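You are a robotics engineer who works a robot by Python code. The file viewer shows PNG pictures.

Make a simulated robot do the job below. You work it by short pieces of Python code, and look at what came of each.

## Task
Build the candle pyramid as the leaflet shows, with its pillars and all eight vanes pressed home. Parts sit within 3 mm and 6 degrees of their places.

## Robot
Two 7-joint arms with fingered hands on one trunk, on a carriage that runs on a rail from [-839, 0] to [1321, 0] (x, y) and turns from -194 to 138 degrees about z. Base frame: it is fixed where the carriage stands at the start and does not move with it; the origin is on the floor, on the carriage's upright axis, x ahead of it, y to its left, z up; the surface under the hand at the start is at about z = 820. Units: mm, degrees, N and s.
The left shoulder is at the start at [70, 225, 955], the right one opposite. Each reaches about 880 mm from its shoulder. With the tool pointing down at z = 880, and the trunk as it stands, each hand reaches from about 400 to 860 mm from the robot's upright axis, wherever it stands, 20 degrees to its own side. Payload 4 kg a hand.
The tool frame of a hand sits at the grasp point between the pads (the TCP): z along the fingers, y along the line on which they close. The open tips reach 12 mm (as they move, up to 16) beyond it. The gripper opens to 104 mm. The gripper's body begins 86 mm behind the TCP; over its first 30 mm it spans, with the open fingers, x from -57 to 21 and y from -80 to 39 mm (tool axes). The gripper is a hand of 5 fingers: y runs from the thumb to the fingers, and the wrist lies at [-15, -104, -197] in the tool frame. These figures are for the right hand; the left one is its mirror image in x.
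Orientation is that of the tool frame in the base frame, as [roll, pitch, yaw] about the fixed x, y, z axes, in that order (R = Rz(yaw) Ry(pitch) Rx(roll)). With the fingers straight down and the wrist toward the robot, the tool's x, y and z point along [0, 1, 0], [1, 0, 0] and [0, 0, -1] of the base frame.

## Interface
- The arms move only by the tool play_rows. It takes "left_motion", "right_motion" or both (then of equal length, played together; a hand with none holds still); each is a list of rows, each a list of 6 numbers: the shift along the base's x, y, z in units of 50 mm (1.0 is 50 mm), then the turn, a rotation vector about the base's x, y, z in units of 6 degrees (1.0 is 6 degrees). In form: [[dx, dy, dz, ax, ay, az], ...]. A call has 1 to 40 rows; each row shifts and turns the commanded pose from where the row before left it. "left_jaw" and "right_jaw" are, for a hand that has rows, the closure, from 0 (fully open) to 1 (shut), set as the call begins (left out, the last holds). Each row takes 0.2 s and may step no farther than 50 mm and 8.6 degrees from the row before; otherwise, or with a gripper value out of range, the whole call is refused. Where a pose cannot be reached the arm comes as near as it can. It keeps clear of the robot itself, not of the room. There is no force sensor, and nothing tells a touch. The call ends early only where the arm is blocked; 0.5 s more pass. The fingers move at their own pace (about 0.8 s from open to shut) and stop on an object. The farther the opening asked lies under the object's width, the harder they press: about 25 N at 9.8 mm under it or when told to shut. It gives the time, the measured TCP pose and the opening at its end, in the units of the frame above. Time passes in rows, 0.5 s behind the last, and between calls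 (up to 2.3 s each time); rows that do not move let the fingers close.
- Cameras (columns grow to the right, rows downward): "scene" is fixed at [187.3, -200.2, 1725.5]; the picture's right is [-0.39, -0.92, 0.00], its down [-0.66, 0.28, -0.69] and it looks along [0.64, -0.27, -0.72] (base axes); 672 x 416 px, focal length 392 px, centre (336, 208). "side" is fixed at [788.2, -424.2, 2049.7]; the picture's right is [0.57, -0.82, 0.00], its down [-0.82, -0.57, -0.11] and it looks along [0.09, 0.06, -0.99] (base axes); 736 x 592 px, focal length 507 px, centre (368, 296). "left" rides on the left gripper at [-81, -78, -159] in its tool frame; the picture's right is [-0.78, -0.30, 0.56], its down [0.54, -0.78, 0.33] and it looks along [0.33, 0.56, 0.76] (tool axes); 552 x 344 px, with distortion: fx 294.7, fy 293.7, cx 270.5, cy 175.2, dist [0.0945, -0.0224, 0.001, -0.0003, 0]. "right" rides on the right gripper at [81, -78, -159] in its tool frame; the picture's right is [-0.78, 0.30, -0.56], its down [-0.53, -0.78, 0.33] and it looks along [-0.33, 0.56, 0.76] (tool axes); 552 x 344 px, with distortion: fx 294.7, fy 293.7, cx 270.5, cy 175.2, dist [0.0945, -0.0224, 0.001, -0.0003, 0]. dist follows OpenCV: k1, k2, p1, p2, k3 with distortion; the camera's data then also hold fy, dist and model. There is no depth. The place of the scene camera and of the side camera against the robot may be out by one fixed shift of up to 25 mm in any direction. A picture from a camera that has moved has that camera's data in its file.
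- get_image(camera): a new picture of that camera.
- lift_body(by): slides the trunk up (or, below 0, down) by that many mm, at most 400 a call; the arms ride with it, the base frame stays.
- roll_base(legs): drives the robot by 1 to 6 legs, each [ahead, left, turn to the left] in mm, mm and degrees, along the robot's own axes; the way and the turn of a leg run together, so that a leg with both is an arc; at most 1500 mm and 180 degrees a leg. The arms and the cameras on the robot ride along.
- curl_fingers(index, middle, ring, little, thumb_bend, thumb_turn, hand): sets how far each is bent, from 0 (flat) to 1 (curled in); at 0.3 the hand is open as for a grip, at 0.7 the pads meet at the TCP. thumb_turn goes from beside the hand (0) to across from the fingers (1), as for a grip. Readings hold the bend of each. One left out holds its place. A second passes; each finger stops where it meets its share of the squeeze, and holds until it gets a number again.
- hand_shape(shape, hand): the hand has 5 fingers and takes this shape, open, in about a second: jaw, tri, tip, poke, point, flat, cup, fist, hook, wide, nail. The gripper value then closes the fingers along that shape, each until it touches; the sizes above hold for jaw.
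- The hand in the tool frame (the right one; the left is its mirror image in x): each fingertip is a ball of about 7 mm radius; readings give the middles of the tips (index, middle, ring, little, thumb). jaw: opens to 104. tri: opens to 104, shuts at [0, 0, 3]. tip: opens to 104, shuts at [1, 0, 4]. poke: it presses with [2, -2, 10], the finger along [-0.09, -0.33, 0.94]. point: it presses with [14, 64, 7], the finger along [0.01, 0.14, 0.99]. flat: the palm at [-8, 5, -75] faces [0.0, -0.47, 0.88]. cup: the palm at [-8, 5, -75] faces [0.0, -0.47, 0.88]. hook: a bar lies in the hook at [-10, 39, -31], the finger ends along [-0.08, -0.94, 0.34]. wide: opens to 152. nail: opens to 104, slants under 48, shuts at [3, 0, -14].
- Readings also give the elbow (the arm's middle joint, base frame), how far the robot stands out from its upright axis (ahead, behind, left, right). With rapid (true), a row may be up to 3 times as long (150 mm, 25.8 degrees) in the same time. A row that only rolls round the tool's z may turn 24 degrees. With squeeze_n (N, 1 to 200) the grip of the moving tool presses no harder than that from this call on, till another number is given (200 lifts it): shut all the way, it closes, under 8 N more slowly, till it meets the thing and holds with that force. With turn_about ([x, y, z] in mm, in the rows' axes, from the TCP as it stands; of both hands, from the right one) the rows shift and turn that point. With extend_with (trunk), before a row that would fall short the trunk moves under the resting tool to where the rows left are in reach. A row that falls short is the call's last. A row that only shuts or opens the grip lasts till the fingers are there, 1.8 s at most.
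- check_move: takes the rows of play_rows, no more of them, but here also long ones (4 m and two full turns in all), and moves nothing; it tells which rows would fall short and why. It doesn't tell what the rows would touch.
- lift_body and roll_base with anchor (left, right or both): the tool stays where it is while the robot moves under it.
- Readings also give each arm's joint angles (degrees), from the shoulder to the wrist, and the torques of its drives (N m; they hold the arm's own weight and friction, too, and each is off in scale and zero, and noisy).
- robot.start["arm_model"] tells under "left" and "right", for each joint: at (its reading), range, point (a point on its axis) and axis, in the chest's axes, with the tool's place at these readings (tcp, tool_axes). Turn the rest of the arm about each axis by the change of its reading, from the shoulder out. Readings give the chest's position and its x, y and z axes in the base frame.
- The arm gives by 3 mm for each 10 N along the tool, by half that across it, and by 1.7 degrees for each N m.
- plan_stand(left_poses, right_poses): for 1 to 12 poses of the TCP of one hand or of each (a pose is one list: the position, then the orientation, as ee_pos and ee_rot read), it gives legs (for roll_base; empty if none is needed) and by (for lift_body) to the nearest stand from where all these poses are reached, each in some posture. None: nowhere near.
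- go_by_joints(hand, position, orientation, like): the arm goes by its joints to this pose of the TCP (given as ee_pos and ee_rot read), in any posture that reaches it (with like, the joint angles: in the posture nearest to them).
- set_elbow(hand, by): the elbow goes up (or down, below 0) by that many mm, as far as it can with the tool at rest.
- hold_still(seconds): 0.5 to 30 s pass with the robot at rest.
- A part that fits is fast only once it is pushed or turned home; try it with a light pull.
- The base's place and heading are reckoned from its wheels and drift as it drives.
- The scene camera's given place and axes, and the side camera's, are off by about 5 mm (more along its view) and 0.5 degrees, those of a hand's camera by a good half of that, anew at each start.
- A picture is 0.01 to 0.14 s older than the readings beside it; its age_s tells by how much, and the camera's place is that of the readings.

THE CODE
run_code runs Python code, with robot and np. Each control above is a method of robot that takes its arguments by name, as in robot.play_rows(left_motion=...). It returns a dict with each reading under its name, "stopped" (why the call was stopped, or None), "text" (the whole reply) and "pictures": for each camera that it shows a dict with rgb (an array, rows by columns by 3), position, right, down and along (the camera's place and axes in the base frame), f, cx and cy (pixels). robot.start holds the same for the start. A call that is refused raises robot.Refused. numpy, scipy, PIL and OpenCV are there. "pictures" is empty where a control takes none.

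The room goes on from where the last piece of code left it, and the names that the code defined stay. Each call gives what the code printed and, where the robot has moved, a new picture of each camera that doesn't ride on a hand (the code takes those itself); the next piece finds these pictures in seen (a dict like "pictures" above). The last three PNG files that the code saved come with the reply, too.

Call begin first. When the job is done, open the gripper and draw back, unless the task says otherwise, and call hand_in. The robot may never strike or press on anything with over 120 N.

Request:
begin()

```text
The code runs in /workdir/runs/start0.
time: 0.0
left_ee_pos: [531.1, -21.4, 1132.1]
left_ee_rot: [179.9, 0.0, 90.1]
left_finger_gap: 103.6
left_shape: jaw
left_bend: [0.3, 0.3, 0.3, 0.3, 0.3, 0.97]
left_fingertips: [[-6.2, 58.5, 2.8], [11.1, 59.1, 3.6], [27.9, 60.1, -0.5], [42.2, 57.1, -18.9], [0.3, -59.3, 2.3]]
left_joint angles: [117.6, 3.9, -57.9, 69.3, 68.3, -115.2, 57.8]
left_joint torques: [17.4, 0.84, 4.01, -0.5, -0.88, 0.38, -0.01]
left_elbow: [366.3, 231.2, 1122.9]
right_ee_pos: [332.6, -470.9, 1052.1]
right_ee_rot: [-180.0, -0.1, 90.0]
right_finger_gap: 103.7
right_shape: jaw
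right_bend: [0.3, 0.3, 0.3, 0.3, 0.3, 0.97]
right_fingertips: [[6.4, 57.5, 2.8], [-11.2, 58.2, 4.4], [-27.0, 58.6, -0.3], [-44.1, 56.8, -18.1], [-0.9, -59.2, 2.4]]
right_joint angles: [47.1, 124.1, -13.3, 107.3, 122.1, -79.6, 7.2]
right_joint torques: [0.46, 9.07, 6.41, -3.55, -0.09, 0.9, 0.02]
right_elbow: [-53.2, -508.0, 1096.4]
trunk travel left (down, up): [-450.0, 490.0]
robot x, y, heading: [2.2, 0.7, -0.0]
stands out: [1541.0, 1059.0, 310.0, 579.0]
chest position: [0.4, -0.9, 954.8]
chest axes: [[1.0, 0.0, 0.0], [0.0, 1.0, 0.0], [0.0, 0.0, 1.0]]
at 0 s; pictures: scene, side
```

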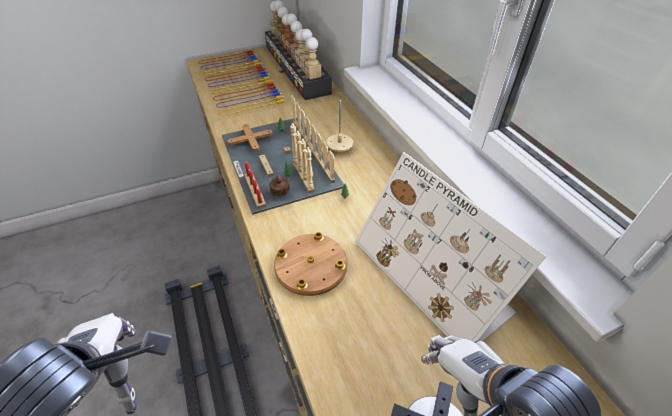

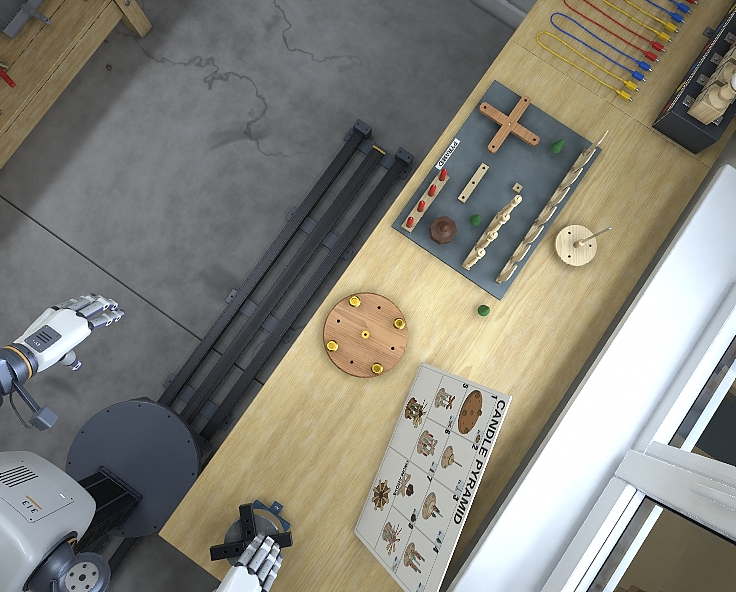

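```python
import numpy as np, cv2, json, time
from PIL import Image
print(robot.start.keys())
for k,v in robot.start['pictures'].items():
    print(k,{a:b for a,b in v.items() if a!='rgb'})
print(json.dumps(robot.start['arm_model'],default=lambda o:np.array(o).tolist()))
def crop(p,x0,y0,x1,y1,s,name):
    im=p['rgb'] if isinstance(p,dict) else p
    im=Image.fromarray(np.asarray(im).astype(np.uint8)).crop((x0,y0,x1,y1))
    im=im.resize((int((x1-x0)*s),int((y1-y0)*s)),Image.BICUBIC); im.save(name)
P0=robot.start['pictures']
crop(P0['scene'],345,140,555,350,5,'a.png')
crop(P0['side'],380,70,640,330,4,'b.png')
crop(P0['scene'],205,80,375,310,5,'c.png')
```

```text
dict_keys(['stopped', 'text', 'time', 'left_ee_pos', 'left_ee_rot', 'left_finger_gap', 'left_shape', 'left_bend', 'left_fingertips', 'left_joint angles', 'left_joint torques', 'left_elbow', 'right_ee_pos', 'right_ee_rot', 'right_finger_gap', 'right_shape', 'right_bend', 'right_fingertips', 'right_joint angles', 'right_joint torques', 'right_elbow', 'trunk travel left (down, up)', 'robot x, y, heading', 'stands out', 'chest position', 'chest axes', 'pictures', 'arm_model'])
scene {'position': array([ 187.3, -200.2, 1725.5]), 'right': array([-0.3942, -0.919 ,  0.    ]), 'down': array([-0.6626,  0.2843, -0.6929]), 'along': array([ 0.6368, -0.2732, -0.721 ]), 'f': 391.7, 'cx': 336.0, 'cy': 208.0, 'age_s': 0.105}
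right {'position': array([ 252.1, -390.7, 1210.7]), 'right': array([ 0.2972, -0.7781,  0.5535]), 'down': array([-0.7772, -0.5338, -0.3332]), 'along': array([ 0.5547, -0.3311, -0.7633]), 'f': 294.7, 'cx': 270.5, 'cy': 175.2, 'fy': 293.7, 'dist': array([ 0.0945, -0.0224,  0.001 , -0.0003,  0.    ]), 'model': 'radial', 'age_s': 0.115}
left {'position': array([ 452.3, -102. , 1291.5]), 'right': array([-0.2943, -0.7761, -0.5578]), 'down': array([-0.7768,  0.5342, -0.3335]), 'along': array([ 0.5567,  0.3352, -0.7601]), 'f': 294.7, 'cx': 270.5, 'cy': 175.2, 'fy': 293.7, 'dist': array([ 0.0945, -0.0224,  0.001 , -0.0003,  0.    ]), 'model': 'radial', 'age_s': 0.113}
side {'position': array([ 788.2, -424.2, 2049.7]), 'right': array([ 0.5719, -0.8203,  0.    ]), 'down': array([-0.8157, -0.5686, -0.1064]), 'along': array([ 0.0873,  0.0608, -0.9943]), 'f': 506.7, 'cx': 368.0, 'cy': 296.0, 'age_s': 0.113}
{"left": {"at": [117.61, 3.94, -57.86, 69.3, 68.31, -115.17, 57.83], "range": [[-66.0, 170.0], [-23.0, 147.0], [-147.0, 147.0], [2.0, 144.0], [-164.0, 164.0], [-115.0, 115.0], [-172.0, 172.0]], "point": [[70.0, 155.0, 0.0], [70.0, 225.0, 0.0], [160.2, 232.0, 47.2], [366.7, 231.5, 167.2], [397.9, 160.3, 236.8], [426.2, -6.4, 373.8], [459.3, -6.3, 329.8]], "axis": [[0.0, -1.0, 0.0], [-0.4634, 0.0, 0.8862], [-0.8841, -0.0687, -0.4623], [0.4248, -0.5307, -0.7334], [-0.1302, 0.7659, -0.6296], [-0.6755, -0.5334, -0.5092], [-0.6015, -0.0008, 0.7988]], "slides": [false, false, false, false, false, false, false], "tcp": [530.6, -21.2, 176.5], "tool_axes": [[-0.0014, 1.0, 0.0], [1.0, 0.0014, -0.0003], [-0.0003, 0.0, -1.0]]}, "right": {"at": [47.13, 124.06, -13.31, 107.33, 122.06, -79.61, 7.23], "range": [[-66.0, 170.0], [-23.0, 147.0], [-147.0, 147.0], [2.0, 144.0], [-164.0, 164.0], [-115.0,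 115.0], [-172.0, 172.0]], "point": [[70.0, -155.0, 0.0], [70.0, -225.0, 0.0], [28.1, -309.5, 38.9], [-53.6, -509.3, 141.2], [34.3, -513.2, 197.4], [227.5, -486.3, 293.9], [260.6, -486.2, 250.0]], "axis": [[0.0, -1.0, 0.0], [-0.6803, 0.0, -0.7329], [-0.4105, -0.8284, 0.381], [-0.4342, 0.5451, 0.7172], [0.8877, 0.1237, 0.4435], [0.1008, -0.9921, 0.0749], [0.602, 0.0009, -0.7985]], "slides": [false, false, false, false, false, false, false], "tcp": [331.9, -471.1, 96.7], "tool_axes": [[-0.0004, 1.0, 0.0009], [1.0, 0.0004, 0.0002], [0.0002, 0.0009, -1.0]]}}
at 0 s; pictures: a.png, b.png, c.png
```

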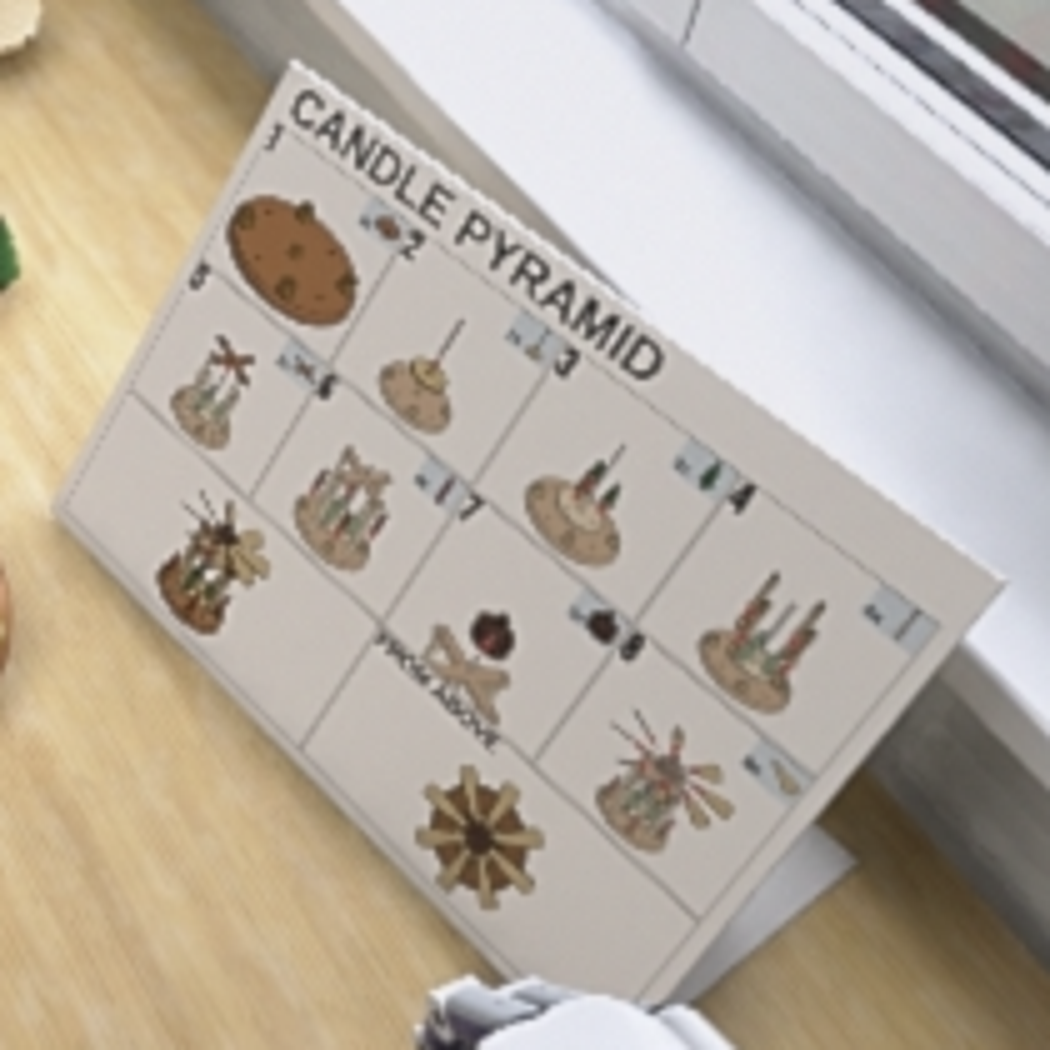

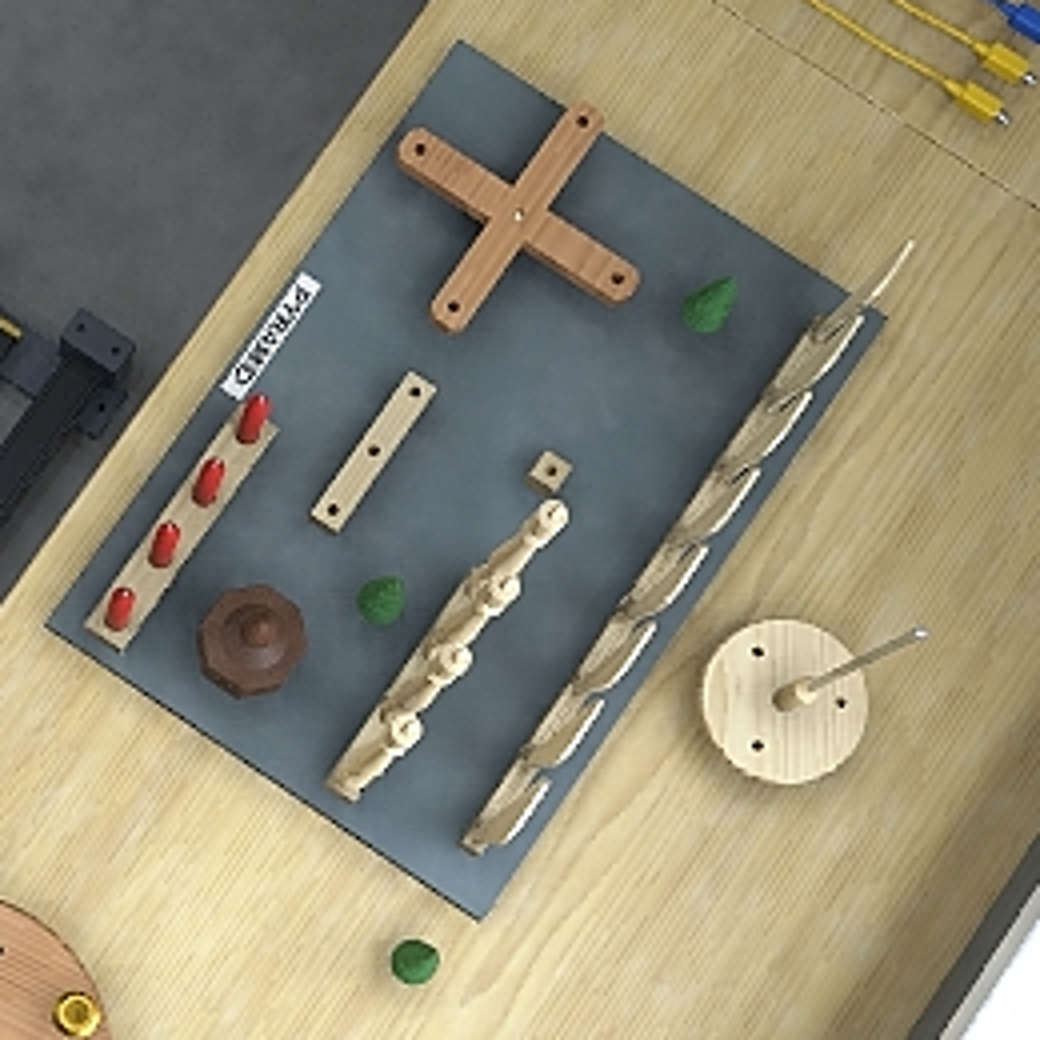

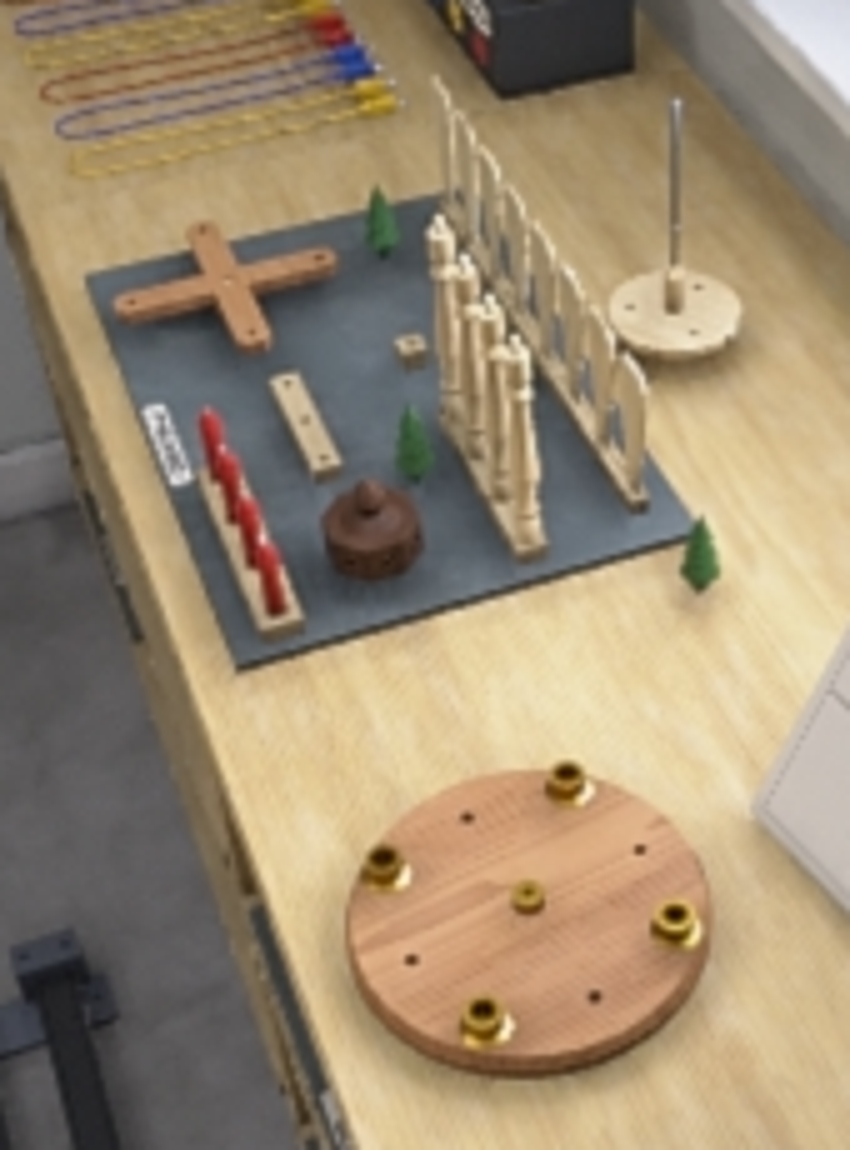

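```python
from scipy.spatial.transform import Rotation as Rot
from scipy.optimize import least_squares
from PIL import ImageDraw
np.set_printoptions(precision=2,suppress=True,linewidth=160)
A=lambda *a: np.array(a[0] if len(a)==1 else a,float)
def camR(p): return np.stack([p['right'],p['down'],p['along']],1)
def Kd(p):
    return np.array([[p['f'],0,p['cx']],[0,p.get('fy',p['f']),p['cy']],[0,0,1.]]), np.array(p.get('dist',np.zeros(5)),float)
def ray(p,uv):
    K,d=Kd(p)
    n=cv2.undistortPointsIter(np.array(uv,float).reshape(-1,1,2),K,d,None,None,(3,50,1e-9)).reshape(-1,2)
    v=np.c_[n,np.ones(len(n))]@camR(p).T
    v/=np.linalg.norm(v,axis=1)[:,None]
    return v[0] if np.ndim(uv)==1 else v
def proj(p,X):
    K,d=Kd(p); X=np.array(X,float)
    c=(X.reshape(-1,3)-p['position'])@camR(p)
    x=c[:,0]/c[:,2];y=c[:,1]/c[:,2];r2=x*x+y*y
    f=1+d[0]*r2+d[1]*r2*r2
    xd=x*f+2*d[2]*x*y+d[3]*(r2+2*x*x); yd=y*f+d[2]*(r2+2*y*y)+2*d[3]*x*y
    uv=np.c_[K[0,0]*xd+K[0,2],K[1,1]*yd+K[1,2]]
    return uv[0] if X.ndim==1 else uv
def onz(p,uv,z):
    v=ray(p,uv); o=p['position']
    if v.ndim==1: return o+v*(z-o[2])/v[2]
    return o+v*((z-o[2])/v[:,2])[:,None]
def tri(obs):
    M=np.zeros((3,3));b=np.zeros(3)
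    for p,uv in obs:
        v=ray(p,uv);Q=np.eye(3)-np.outer(v,v);M+=Q;b+=Q@p['position']
    X=np.linalg.solve(M,b)
    return X,[np.round(proj(p,X)-np.array(uv),1) for p,uv in obs]
sc,sd=P0['scene'],P0['side']
c=lambda x,y:(205+x/5-.5,80+y/5-.5)
b=lambda x,y:(380+x/4-.5,70+y/4-.5)
for n,u,v in [('base c',c(527,893),(365.5,334)),('cross',c(228,281),b(519,215)),('shaft top',c(677,100),b(920,634)),('hub top',c(370,483),b(257,625)),('tree1 top',c(700,513),b(418,958)),('tree2 top',c(412,400),b(393,580)),('tree3 top',c(378,186),b(731,278)),('mat corner',c(240,668),b(48,625)),('mat c2',c(88,275),b(460,42)),('pil top',c(516,338),b(405,726)),('pil top4',c(438,216),b(555,512)),('block',c(410,343),b(551,470)),('candle',c(207,408),b(262,397)),('vane top',c(437,75),b(910,243))]:
    print(n,*tri([(sc,u),(sd,v)]))
for n,u,v in [('leaf tl',(403,152),(512,396)),('leaf bl',(355,243),(422,363))]:
    print(n,*tri([(sc,u),(sd,v)]))
print(onz(sd,[(160,536),(540,0),(300,345),(220,585),(450,592),(736,163)],820))
Image.fromarray(P0['right']['rgb']).save('a.png');Image.fromarray(P0['left']['rgb']).save('b.png')
```

```text
base c [ 817.26 -394.61  842.12] [array([ 1.1, -0.1]), array([-0.7, -1. ])]
cross [1453.94 -388.77  836.12] [array([0.7, 0. ]), array([-0.6, -0.8])]
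shaft top [1285.76 -689.63 1013.08] [array([ 1. , -0.1]), array([-0.9, -1.3])]
hub top [1126.44 -403.44  891.56] [array([ 0.2, -0. ]), array([-0.1, -0.2])]
tree1 top [1018.16 -587.46  890.32] [array([ 0.5, -0. ]), array([-0.3, -0.5])]
tree2 top [1193.51 -453.78  893.37] [array([ 0.2, -0. ]), array([-0.1, -0.2])]
tree3 top [1470.46 -517.19  877.94] [array([0.4, 0. ]), array([-0.4, -0.5])]
mat corner [1074.92 -294.03  814.75] [array([0.7, 0. ]), array([-0.5, -0.7])]
mat c2 [1544.21 -293.83  809.14] [array([0.5, 0. ]), array([-0.4, -0.6])]
pil top [1094.43 -498.41 1000.9 ] [array([ 0.6, -0. ]), array([-0.5, -0.7])]
pil top4 [1237.55 -498.84  999.11] [array([ 1., -0.]), array([-0.9, -1.2])]
block [1329.47 -494.33  832.92] [array([ 0.9, -0. ]), array([-0.8, -1.1])]
candle [1243.31 -327.62  889.64] [array([0.6, 0. ]), array([-0.5, -0.7])]
vane top [1513.91 -585.23  934.65] [array([ 0.5, -0. ]), array([-0.5, -0.7])]
leaf tl [ 874.5  -692.08 1081.21] [array([ 1.5, -0.2]), array([-1.1, -1.8])]
leaf bl [ 839.28 -545.82  809.79] [array([ 1.3, -0.1]), array([-0.9, -1.3])]
[[ 159.84 -273.28  820.  ]
 [1788.09 -273.14  820.  ]
 [ 704.56 -282.33  820.  ]
 [ 152.96 -452.07  820.  ]
 [ 442.89 -894.58  820.  ]
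 [1700.27 -915.01  820.  ]]
at 0 s; pictures: a.png, b.png
```

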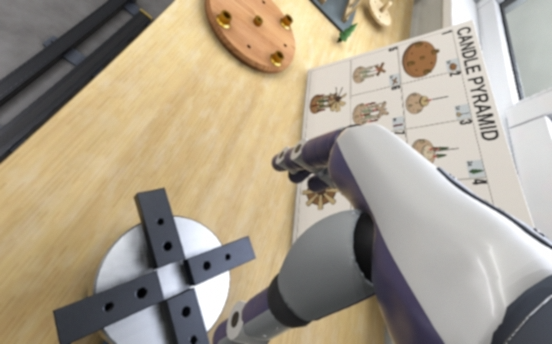

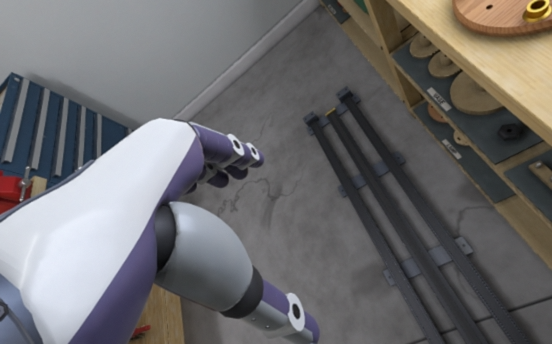

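```python
AM=robot.start['arm_model']
S=dict(robot.start)
def upd(r):
    for k,v in r.items():
        if k!='pictures': S[k]=v
    return r
def eul(e): return Rot.from_euler('xyz',e,degrees=True).as_matrix()
def toe(R): return Rot.from_matrix(R).as_euler('xyz',degrees=True)
def rv(v): return Rot.from_rotvec(np.radians(np.array(v,float))).as_matrix()
def torv(R): return np.degrees(Rot.from_matrix(R).as_rotvec())
Rx=lambda a:rv([a,0,0]);Ry=lambda a:rv([0,a,0]);Rz=lambda a:rv([0,0,a])
def pose(h): return A(S[h+'_ee_pos']),eul(S[h+'_ee_rot'])
def chest(): return A(S['chest position']),A(S['chest axes']).T
def fk(h,q,ch=None,full=False):
    m=AM[h];R=np.eye(3);t=np.zeros(3);pts=[];axs=[]
    for i in range(7):
        a=A(m['axis'][i]);a=a/np.linalg.norm(a);p=A(m['point'][i])
        pts.append(R@p+t);axs.append(R@a)
        th=np.radians(q[i]-m['at'][i]);K=np.array([[0,-a[2],a[1]],[a[2],0,-a[0]],[-a[1],a[0],0]])
        Ri=np.eye(3)+np.sin(th)*K+(1-np.cos(th))*K@K
        t=R@(p-Ri@p)+t;R=R@Ri
    P=R@A(m['tcp'])+t;Rt=R@A(m['tool_axes']).T
    cp,cR=ch if ch is not None else chest()
    if full: return cR@P+cp,cR@Rt,np.array(pts)@cR.T+cp,np.array(axs)@cR.T
    return cR@P+cp,cR@Rt
def ik(h,P,R,q0=None,ch=None,marg=4,it=80):
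    q=A(S[h+'_joint angles']) if q0 is None else A(q0)
    rg=A(AM[h]['range']);lo=rg[:,0]+marg;hi=rg[:,1]-marg;q=np.clip(q,lo,hi)
    for k in range(it):
        p,r,pts,axs=fk(h,q,ch,True)
        e=np.r_[P-p,np.radians(torv(R@r.T))*200]
        if np.linalg.norm(e)<0.3: break
        J=np.vstack([np.cross(axs,p-pts).T,axs.T*200])
        fr=np.ones(7,bool)
        for _ in range(3):
            Jf=J*fr;dq=np.degrees(Jf.T@np.linalg.solve(Jf@Jf.T+100*np.eye(6),e))
            bad=((q<=lo+1e-6)&(dq<0))|((q>=hi-1e-6)&(dq>0))
            if not bad.any():break
            fr&=~bad
        dq*=min(1,20/max(1e-9,np.abs(dq).max()));q=np.clip(q+dq,lo,hi)
    return q,np.linalg.norm(e)
for h in('left','right'): print(fk(h,S[h+'_joint angles'])[0],pose(h)[0])
CMD={h:pose(h) for h in('left','right')}
def down(yaw): # tool pointing down; tool y (thumb->fingers) along heading yaw
    return Rz(yaw)@eul([180,0,90])
def mkrows(p0,R0,p1,R1,step=30,rstep=7,n=None):
    d=p1-p0;w=torv(R1@R0.T)
    if n is None: n=max(1,int(np.ceil(max(np.linalg.norm(d)/step,np.linalg.norm(w)/rstep))))
    return [list(np.r_[d/n/50,w/n/6]) for i in range(n)]
def brief(h):
    return '%s pos %s rot %s gap %.1f q %s'%(h,A(S[h+'_ee_pos']),A(S[h+'_ee_rot']),S[h+'_finger_gap'],A(S[h+'_joint angles']).round())
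def play(h,rows,jaw=None,**kw):
    for i in range(0,len(rows),40):
        a={h+'_motion':[[float(x) for x in r] for r in rows[i:i+40]]};a.update(kw)
        if jaw is not None:a[h+'_jaw']=float(jaw)
        r=upd(robot.play_rows(**a))
        p,R=CMD[h]
        for w in rows[i:i+40]: p=p+A(w[:3])*50;R=rv(A(w[3:])*6)@R
        CMD[h]=(p,R)
        if r['stopped']:
            print('STOPPED',r['stopped']);CMD[h]=pose(h);return r
    return r
def move(h,P=None,R=None,step=30,rstep=7,jaw=None,quiet=True,n=None,**kw):
    p0,R0=CMD[h];P=p0 if P is None else A(P);R=R0 if R is None else R
    r=play(h,mkrows(p0,R0,P,R,step,rstep,n),jaw,**kw)
    pm,Rm=pose(h);e=pm-P;er=torv(Rm@R.T)
    if not quiet or r['stopped'] or np.linalg.norm(e)>3: print(brief(h),'err',e,er)
    if r['stopped']: raise RuntimeError('stopped: '+str(r['stopped']))
    return r
def chk(h,P,R=None):
    p0,R0=CMD[h];R=R0 if R is None else R
    r=robot.check_move(**{h+'_motion':[[float(x) for x in r] for r in mkrows(p0,R0,A(P),R,50,8.5)][:40]});return r['text']
IMS=[]
def img(c,name=None,s=2):
    r=robot.get_image(camera=c);upd(r);p=r['pictures'][c]
    if c in('left','right'): p['tool']=pose(c);p['cmd']=CMD[c];p['tips']=A(S[c+'_fingertips'])
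    p['cam']=c;p['id']=len(IMS);IMS.append(p)
    if name: crop(p,0,0,p['rgb'].shape[1],p['rgb'].shape[0],s,name)
    return p
print(onz(sd,(356,531),815))
r=robot.plan_stand(right_poses=[[817,-395,900,180,0,0],[817,-395,1100,180,0,0],[1150,-500,900,180,0,0],[1290,-690,950,180,0,0],[1450,-400,860,180,0,0]]);print(r['text'])
r=robot.get_image(camera='right');print(r['text'],r.keys())
```

```text
[ 530.94  -22.27 1130.94] [ 531.1  -21.4 1132.1]
[ 332.26 -472.06 1051.67] [ 332.6 -470.9 1052.1]
[ 427.89 -641.27  815.  ]
legs: [[899.8, 0.2, 0.0], [0.0, 0.0, 15.0]]
by: 0.0
taken dict_keys(['stopped', 'text', 'taken', 'pictures'])
at 0 s; pictures: scene, side
```

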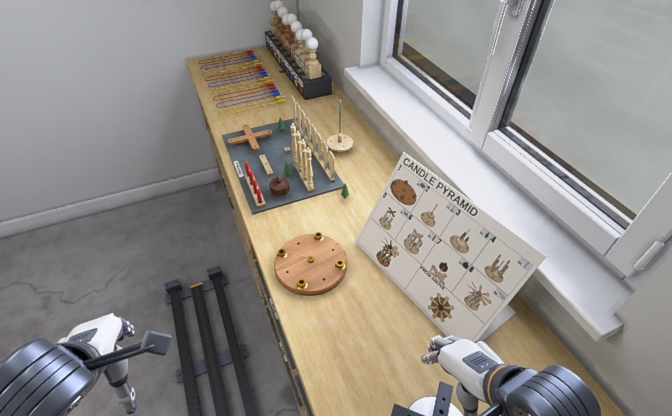

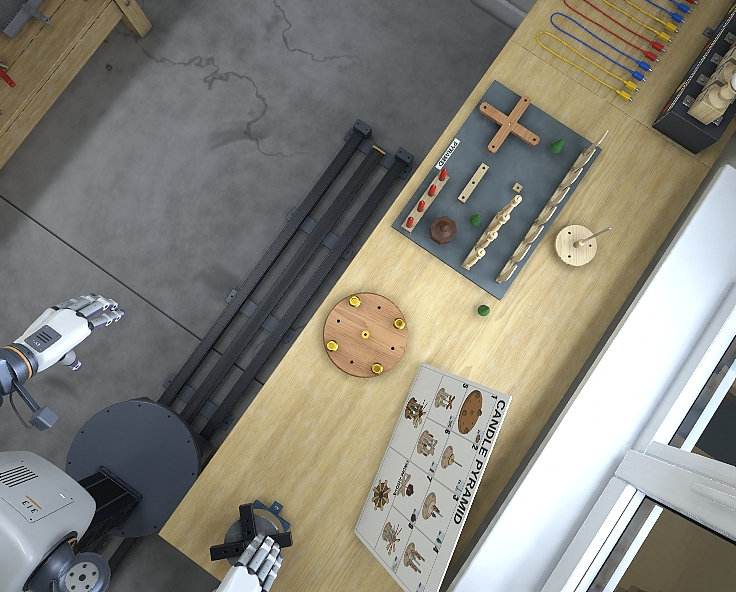

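```python
HE={}
for h in('left','right'):
    p=P0[h];P,R=A(robot.start[h+'_ee_pos']),eul(robot.start[h+'_ee_rot'])
    U,_,Vt=np.linalg.svd(R.T@camR(p));HE[h]=(R.T@(p['position']-P),U@Vt);print(HE[h])
def lookpose(h,target,dist,Rref,uv=None,dirn=None):
    # tool pose so that target is seen at pixel uv from distance dist (along dirn if given)
    t,Rc=HE[h]
    if uv is None: uv=(200,120) if h=='right' else (350,120)
    n=A((uv[0]-270.5)/294.7,(uv[1]-175.2)/293.7,1);n/=np.linalg.norm(n)
    v=Rref@Rc@n;R=Rref
    if dirn is not None:
        d=A(dirn)/np.linalg.norm(dirn);ax=np.cross(v,d);R=rv(ax/np.linalg.norm(ax)*np.degrees(np.arctan2(np.linalg.norm(ax),v@d)))@Rref;v=d
    return A(target)-v*dist-R@t,R
L0=A(839,-546,815);Lu=A(-411,-95,0);Lv=A(35,-146,266);Ln=np.cross(Lu,Lv);Ln/=np.linalg.norm(Ln);print(Ln)
for u,v in[(.75,.55),(.3,.55)]:
  for yaw in(-20,-40,-60):
    P,R=lookpose('right',L0+u*Lu+v*Lv,290,down(yaw),dirn=-Ln+A(0,0,-.15),uv=(220,110))
    print(P,toe(R),(P-L0)@Ln,ik('right',P,R))
```

```text
(array([ -80.46,  -78.66, -159.54]), array([[-0.78,  0.54,  0.33],
       [-0.3 , -0.78,  0.56],
       [ 0.56,  0.33,  0.76]]))
(array([  80.48,  -80.5 , -158.46]), array([[-0.78, -0.53, -0.33],
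       [ 0.3 , -0.78,  0.55],
       [-0.55,  0.33,  0.76]]))
[-0.2   0.85  0.49]
[ 454.82 -634.04 1036.54] [176.72  28.43  43.58] 109.53724232368435 (array([ -5.53, 141.03,  -4.78,  83.52,  95.45, -71.44,  37.45]), np.float64(0.1610446859848231))
[ 451.86 -622.48 1020.35] [171.31  17.8   32.76] 111.96609668561472 (array([ -1.65, 141.36,  -8.25,  90.04,  94.09, -68.67,  55.62]), np.float64(0.0015184607706141542))
[ 453.7  -610.71 1005.34] [168.3    7.02  23.85] 114.2170917696615 (array([  0.81, 141.75, -10.66,  95.81,  91.93, -66.3 ,  73.74]), np.float64(0.08161445006427115))
[ 639.77 -591.29 1036.54] [176.72  28.43  43.58] 109.53724232368434 (array([-62.  , 143.  ,  80.71,  33.91,  51.04, -92.53,  21.5 ]), np.float64(1.3621268589039208))
[ 636.81 -579.73 1020.35] [171.31  17.8   32.76] 111.9660966856147 (array([-46.95, 143.  ,  40.07,  47.24,  81.69, -82.8 ,  47.2 ]), np.float64(0.20010895865076853))
[ 638.65 -567.96 1005.34] [168.3    7.02  23.85] 114.2170917696615 (array([-41.55, 143.  ,  30.28,  56.6 ,  86.25, -78.48,  67.32]), np.float64(0.012219013314591484))
at 0 s; pictures: none, as the robot has not moved
```

```python
P,R=lookpose('right',L0+.7*Lu+.55*Lv,290,down(-40),dirn=-Ln+A(0,0,-.15),uv=(220,110))
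print(chk('right',P,R))
move('right',P,R,quiet=False)
p=img('right','a.png',2.5);print({k:v for k,v in p.items() if k!='rgb'})
```

```text
every row is in reach
right fingertips at the last pose, as now bent (base frame): [[510.0, -663.0, 1024.0], [496.0, -672.0, 1028.0], [483.0, -680.0, 1037.0], [474.0, -681.0, 1059.0], [438.0, -571.0, 1010.0]]
right pos [ 470.4 -617.3 1019.7] rot [171.5  17.6  32.6] gap 103.6 q [ -6. 134.   3.  87.  87. -77.  56.] err [-2.01  0.43 -0.65] [ 0.26 -0.07 -0.22]
{'position': array([ 518.2, -467.3, 1135.6]), 'right': array([-0.36, -0.48,  0.8 ]), 'down': array([-0.93,  0.26, -0.26]), 'along': array([-0.08, -0.84, -0.54]), 'f': 294.7, 'cx': 270.5, 'cy': 175.2, 'fy': 293.7, 'dist': array([ 0.09, -0.02,  0.  , -0.  ,  0.  ]), 'model': 'radial', 'age_s': 0.109, 'tool': (array([ 470.4, -617.3, 1019.7]), array([[ 0.8 ,  0.57, -0.17],
       [ 0.51, -0.81, -0.29],
       [-0.3 ,  0.14, -0.94]])), 'cmd': (array([ 472.41, -617.73, 1020.35]), array([[ 0.8 ,  0.57, -0.17],
       [ 0.52, -0.81, -0.29],
       [-0.31,  0.14, -0.94]])), 'tips': array([[  6.4,  57.5,   2.8],
       [-11.2,  58.2,   4.4],
       [-27. ,  58.6,  -0.3],
       [-44.1,  56.8, -18.1],
       [ -0.9, -59.2,   2.4]]), 'cam': 'right', 'id': 0}
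at 2 s; pictures: scene, side, a.png
```

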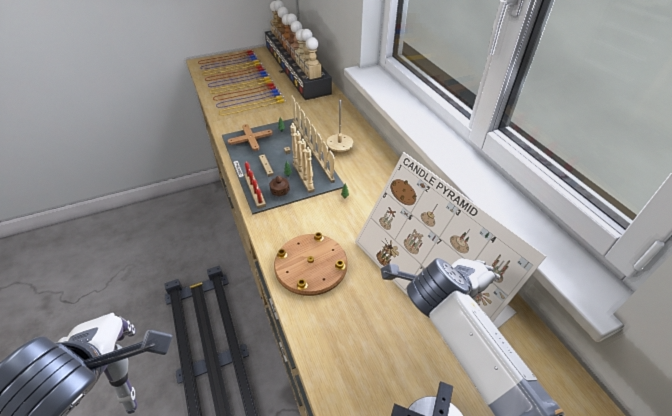

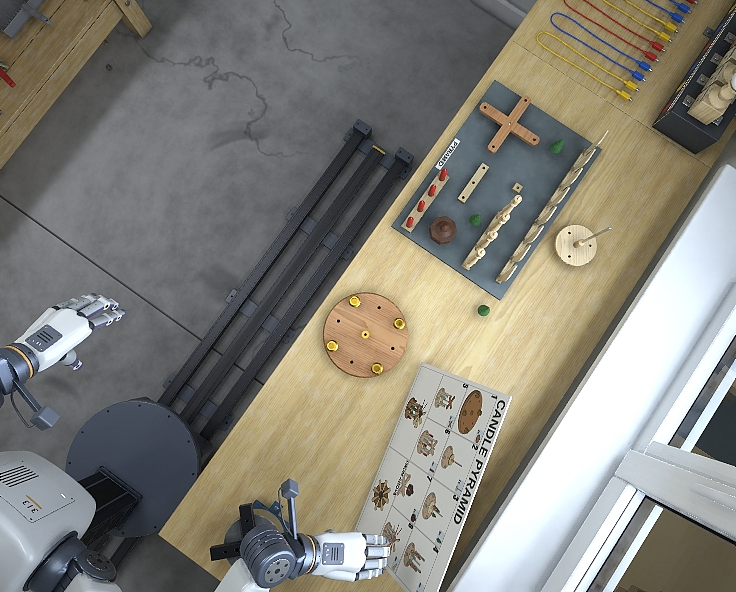

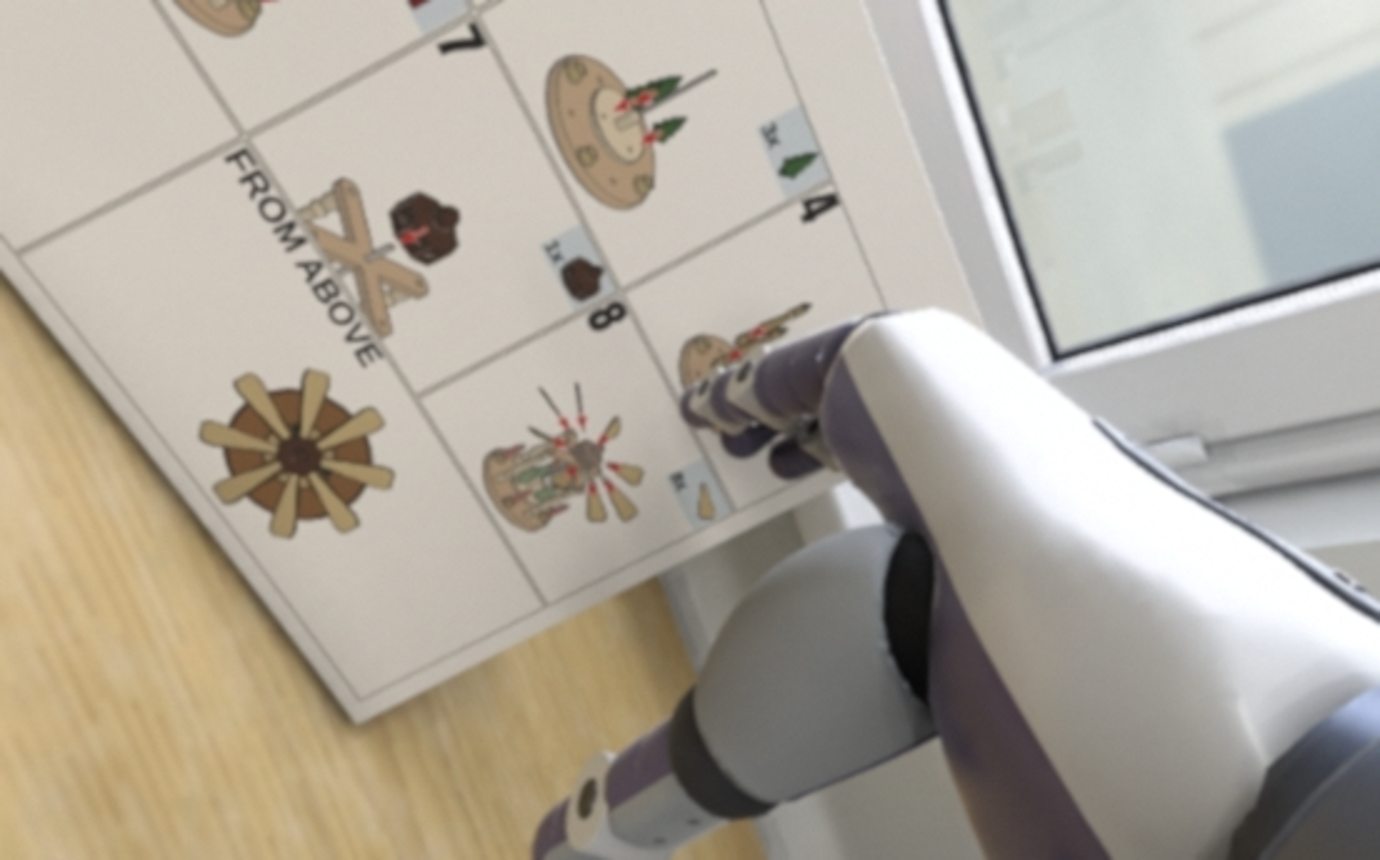

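```python
def rect(p,O,U,V,W,H,name=None,interp=cv2.INTER_CUBIC):
    # image of the plane O + a*U + b*V, a in 0..1 over W px, b from 1 (top) to 0
    a,b=np.meshgrid((np.arange(W)+.5)/W,1-(np.arange(H)+.5)/H)
    X=A(O)+a.reshape(-1,1)*A(U)+b.reshape(-1,1)*A(V)
    uv=proj(p,X).reshape(H,W,2).astype(np.float32)
    o=cv2.remap(np.asarray(p['rgb']).astype(np.uint8),uv[...,0],uv[...,1],interp)
    if name: Image.fromarray(o).save(name)
    return o
def sharp(o,s,k=1.2):
    o=o.astype(np.float32);return np.clip(o+k*(o-cv2.GaussianBlur(o,(0,0),s)),0,255).astype(np.uint8)
outs=[]
for u,v in[(.85,.5),(.62,.25),(.5,.55)]:
    P,R=lookpose('right',L0+u*Lu+v*Lv,235,down(-40),dirn=-Ln+A(0,0,-.2),uv=(200,100))
    print((P-L0)@Ln,P,[((P+R@t)-L0)@Ln for t in A(S['right_fingertips'])])
    move('right',P,R)
    p=img('right')
    outs.append(sharp(rect(p,L0+(u-.25)*Lu+(v-.35)*Lv,Lu*.5,Lv*.7,1000,1000),5))
for o,n in zip(outs,'abc'): Image.fromarray(o).save(n+'.png')
```

```text
60.651473860837534 [ 409.79 -672.26  985.1 ] [np.float64(16.56322778565521), np.float64(13.595413876390202), np.float64(15.17839211015027), np.float64(26.998798478004836), np.float64(102.98038621247683)]
60.65147386083757 [ 495.57 -613.91  918.6 ] [np.float64(16.56322778565523), np.float64(13.59541387639022), np.float64(15.17839211015028), np.float64(26.99879847800486), np.float64(102.98038621247687)]
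60.65147386083758 [ 555.39 -646.31  998.4 ] [np.float64(16.56322778565527), np.float64(13.595413876390257), np.float64(15.178392110150297), np.float64(26.99879847800488), np.float64(102.98038621247687)]
at 6 s; pictures: scene, side, a.png, b.png, c.png
```

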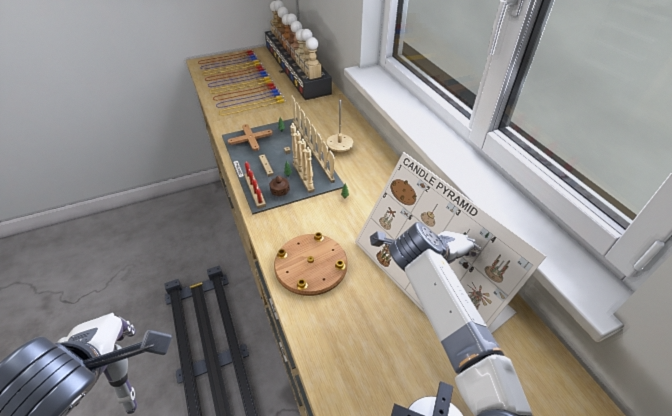

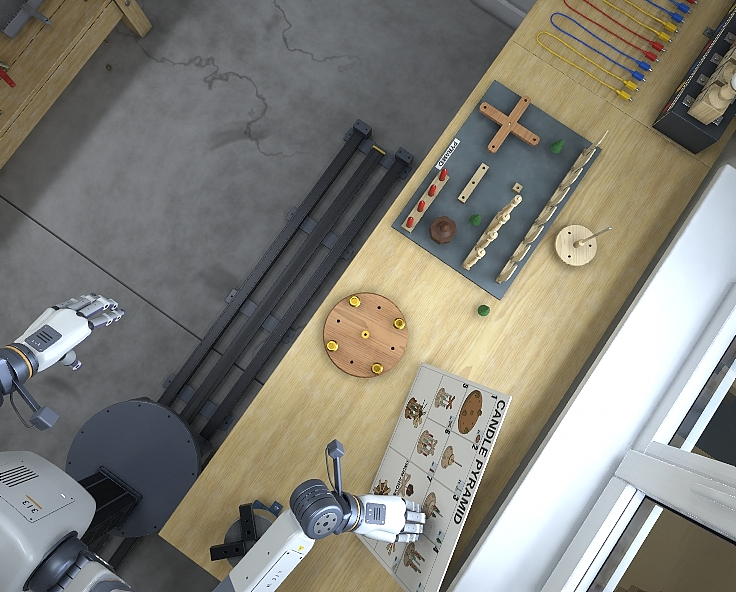

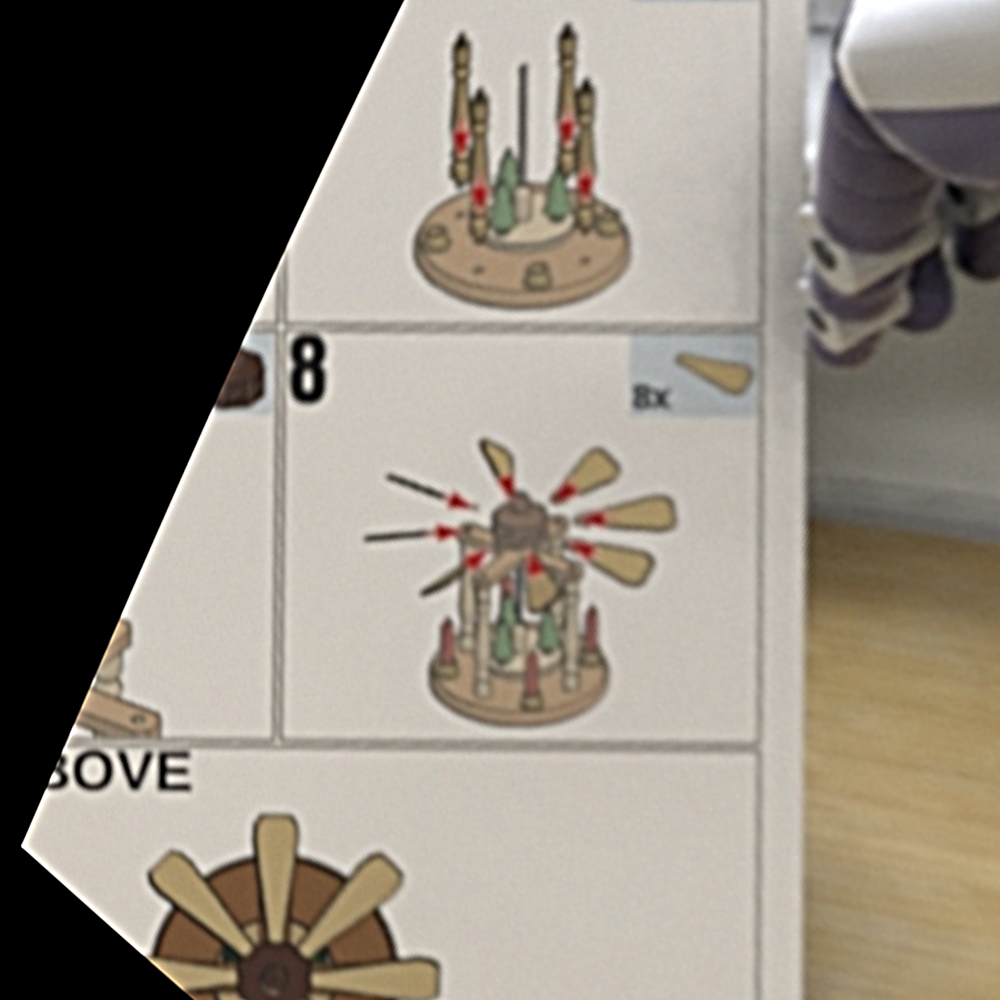

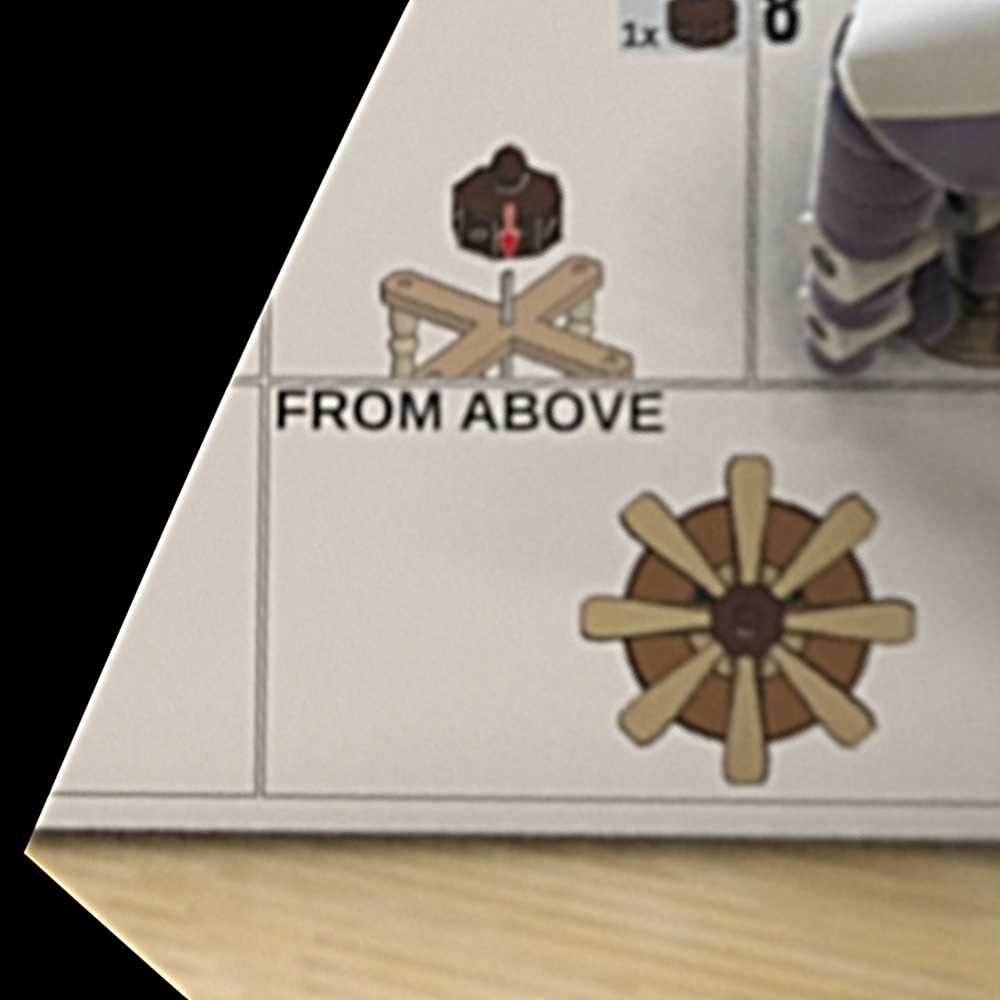

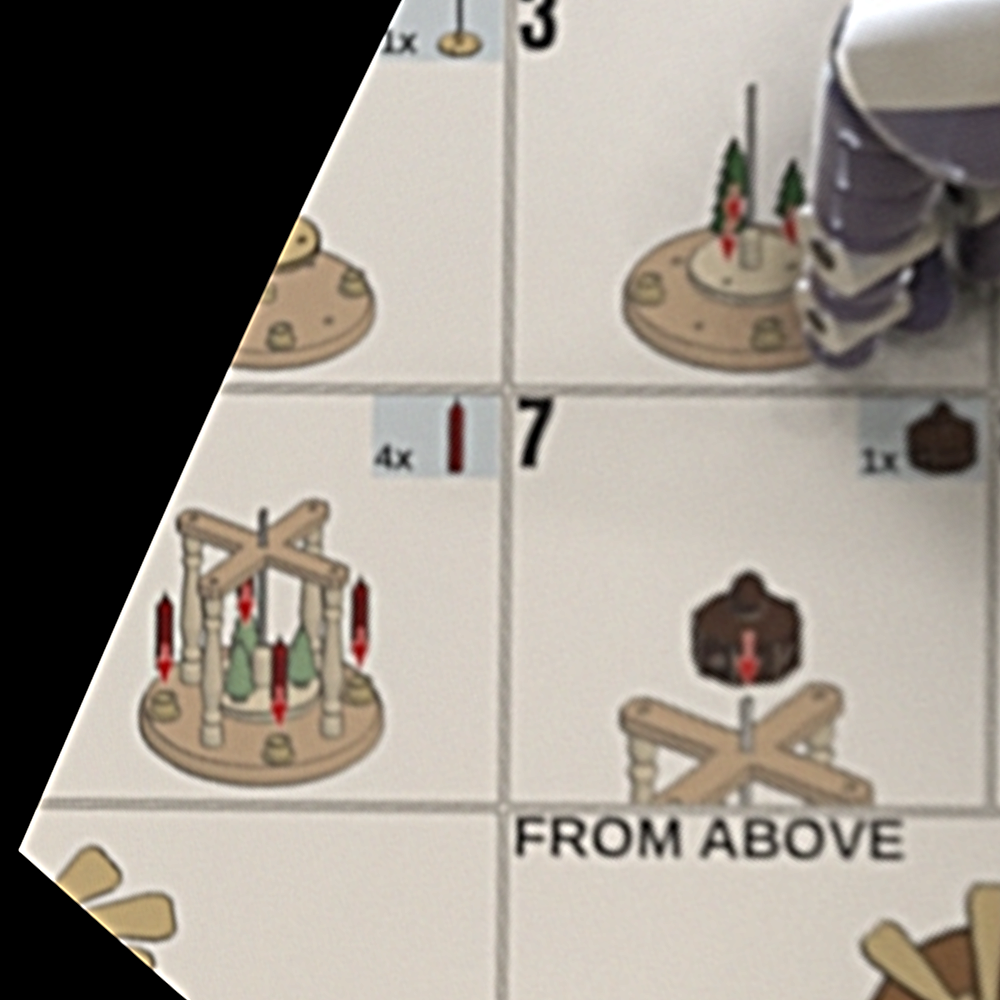

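```python
outs=[]
move('right',CMD['right'][0]+Ln*25)
for u,v in[(.28,.68),(.22,.3)]:
    P,R=lookpose('right',L0+u*Lu+v*Lv,260,down(-40),dirn=-Ln+A(0,0,-.2),uv=(200,120))
    cl=min([((P+R@t)-L0)@Ln for t in A(S['right_fingertips'])]);print(cl,P,chk('right',P,R)[:100])
    assert cl>25
    move('right',P,R)
    p=img('right')
    outs.append(sharp(rect(p,L0+(u-.3)*Lu+(v-.35)*Lv,Lu*.5,Lv*.7,1000,1000),5))
for o,n in zip(outs,'abc'): Image.fromarray(o).save(n+'.png')
```

```text
34.44962215770005 [ 657.15 -630.66 1050.95] right hand would fall short: row 3 (row 3: joint 2 at its end (1 is at the shoulder); short by 13.0 
right pos [ 647.6 -631.  1047.7] rot [169.6  19.5  32.9] gap 103.6 q [-61. 147.  74.  20.  56. -83.  27.] err [-9.55 -0.34 -3.25] [-0.05  0.15  0.09]
34.44962215769995 [ 668.51 -569.48  949.87] every row is in reach
right fingertips at the last pose, as now bent (base frame): [[698.0, -613.0, 
right pos [ 658.3 -568.5  946.1] rot [169.6  19.8  32.9] gap 103.6 q [-62. 137.  63.  52.  61. -87.  52.] err [-10.21   0.98  -3.77] [-0.21  0.4   0.09]
at 10 s; pictures: scene, side, a.png, b.png
```

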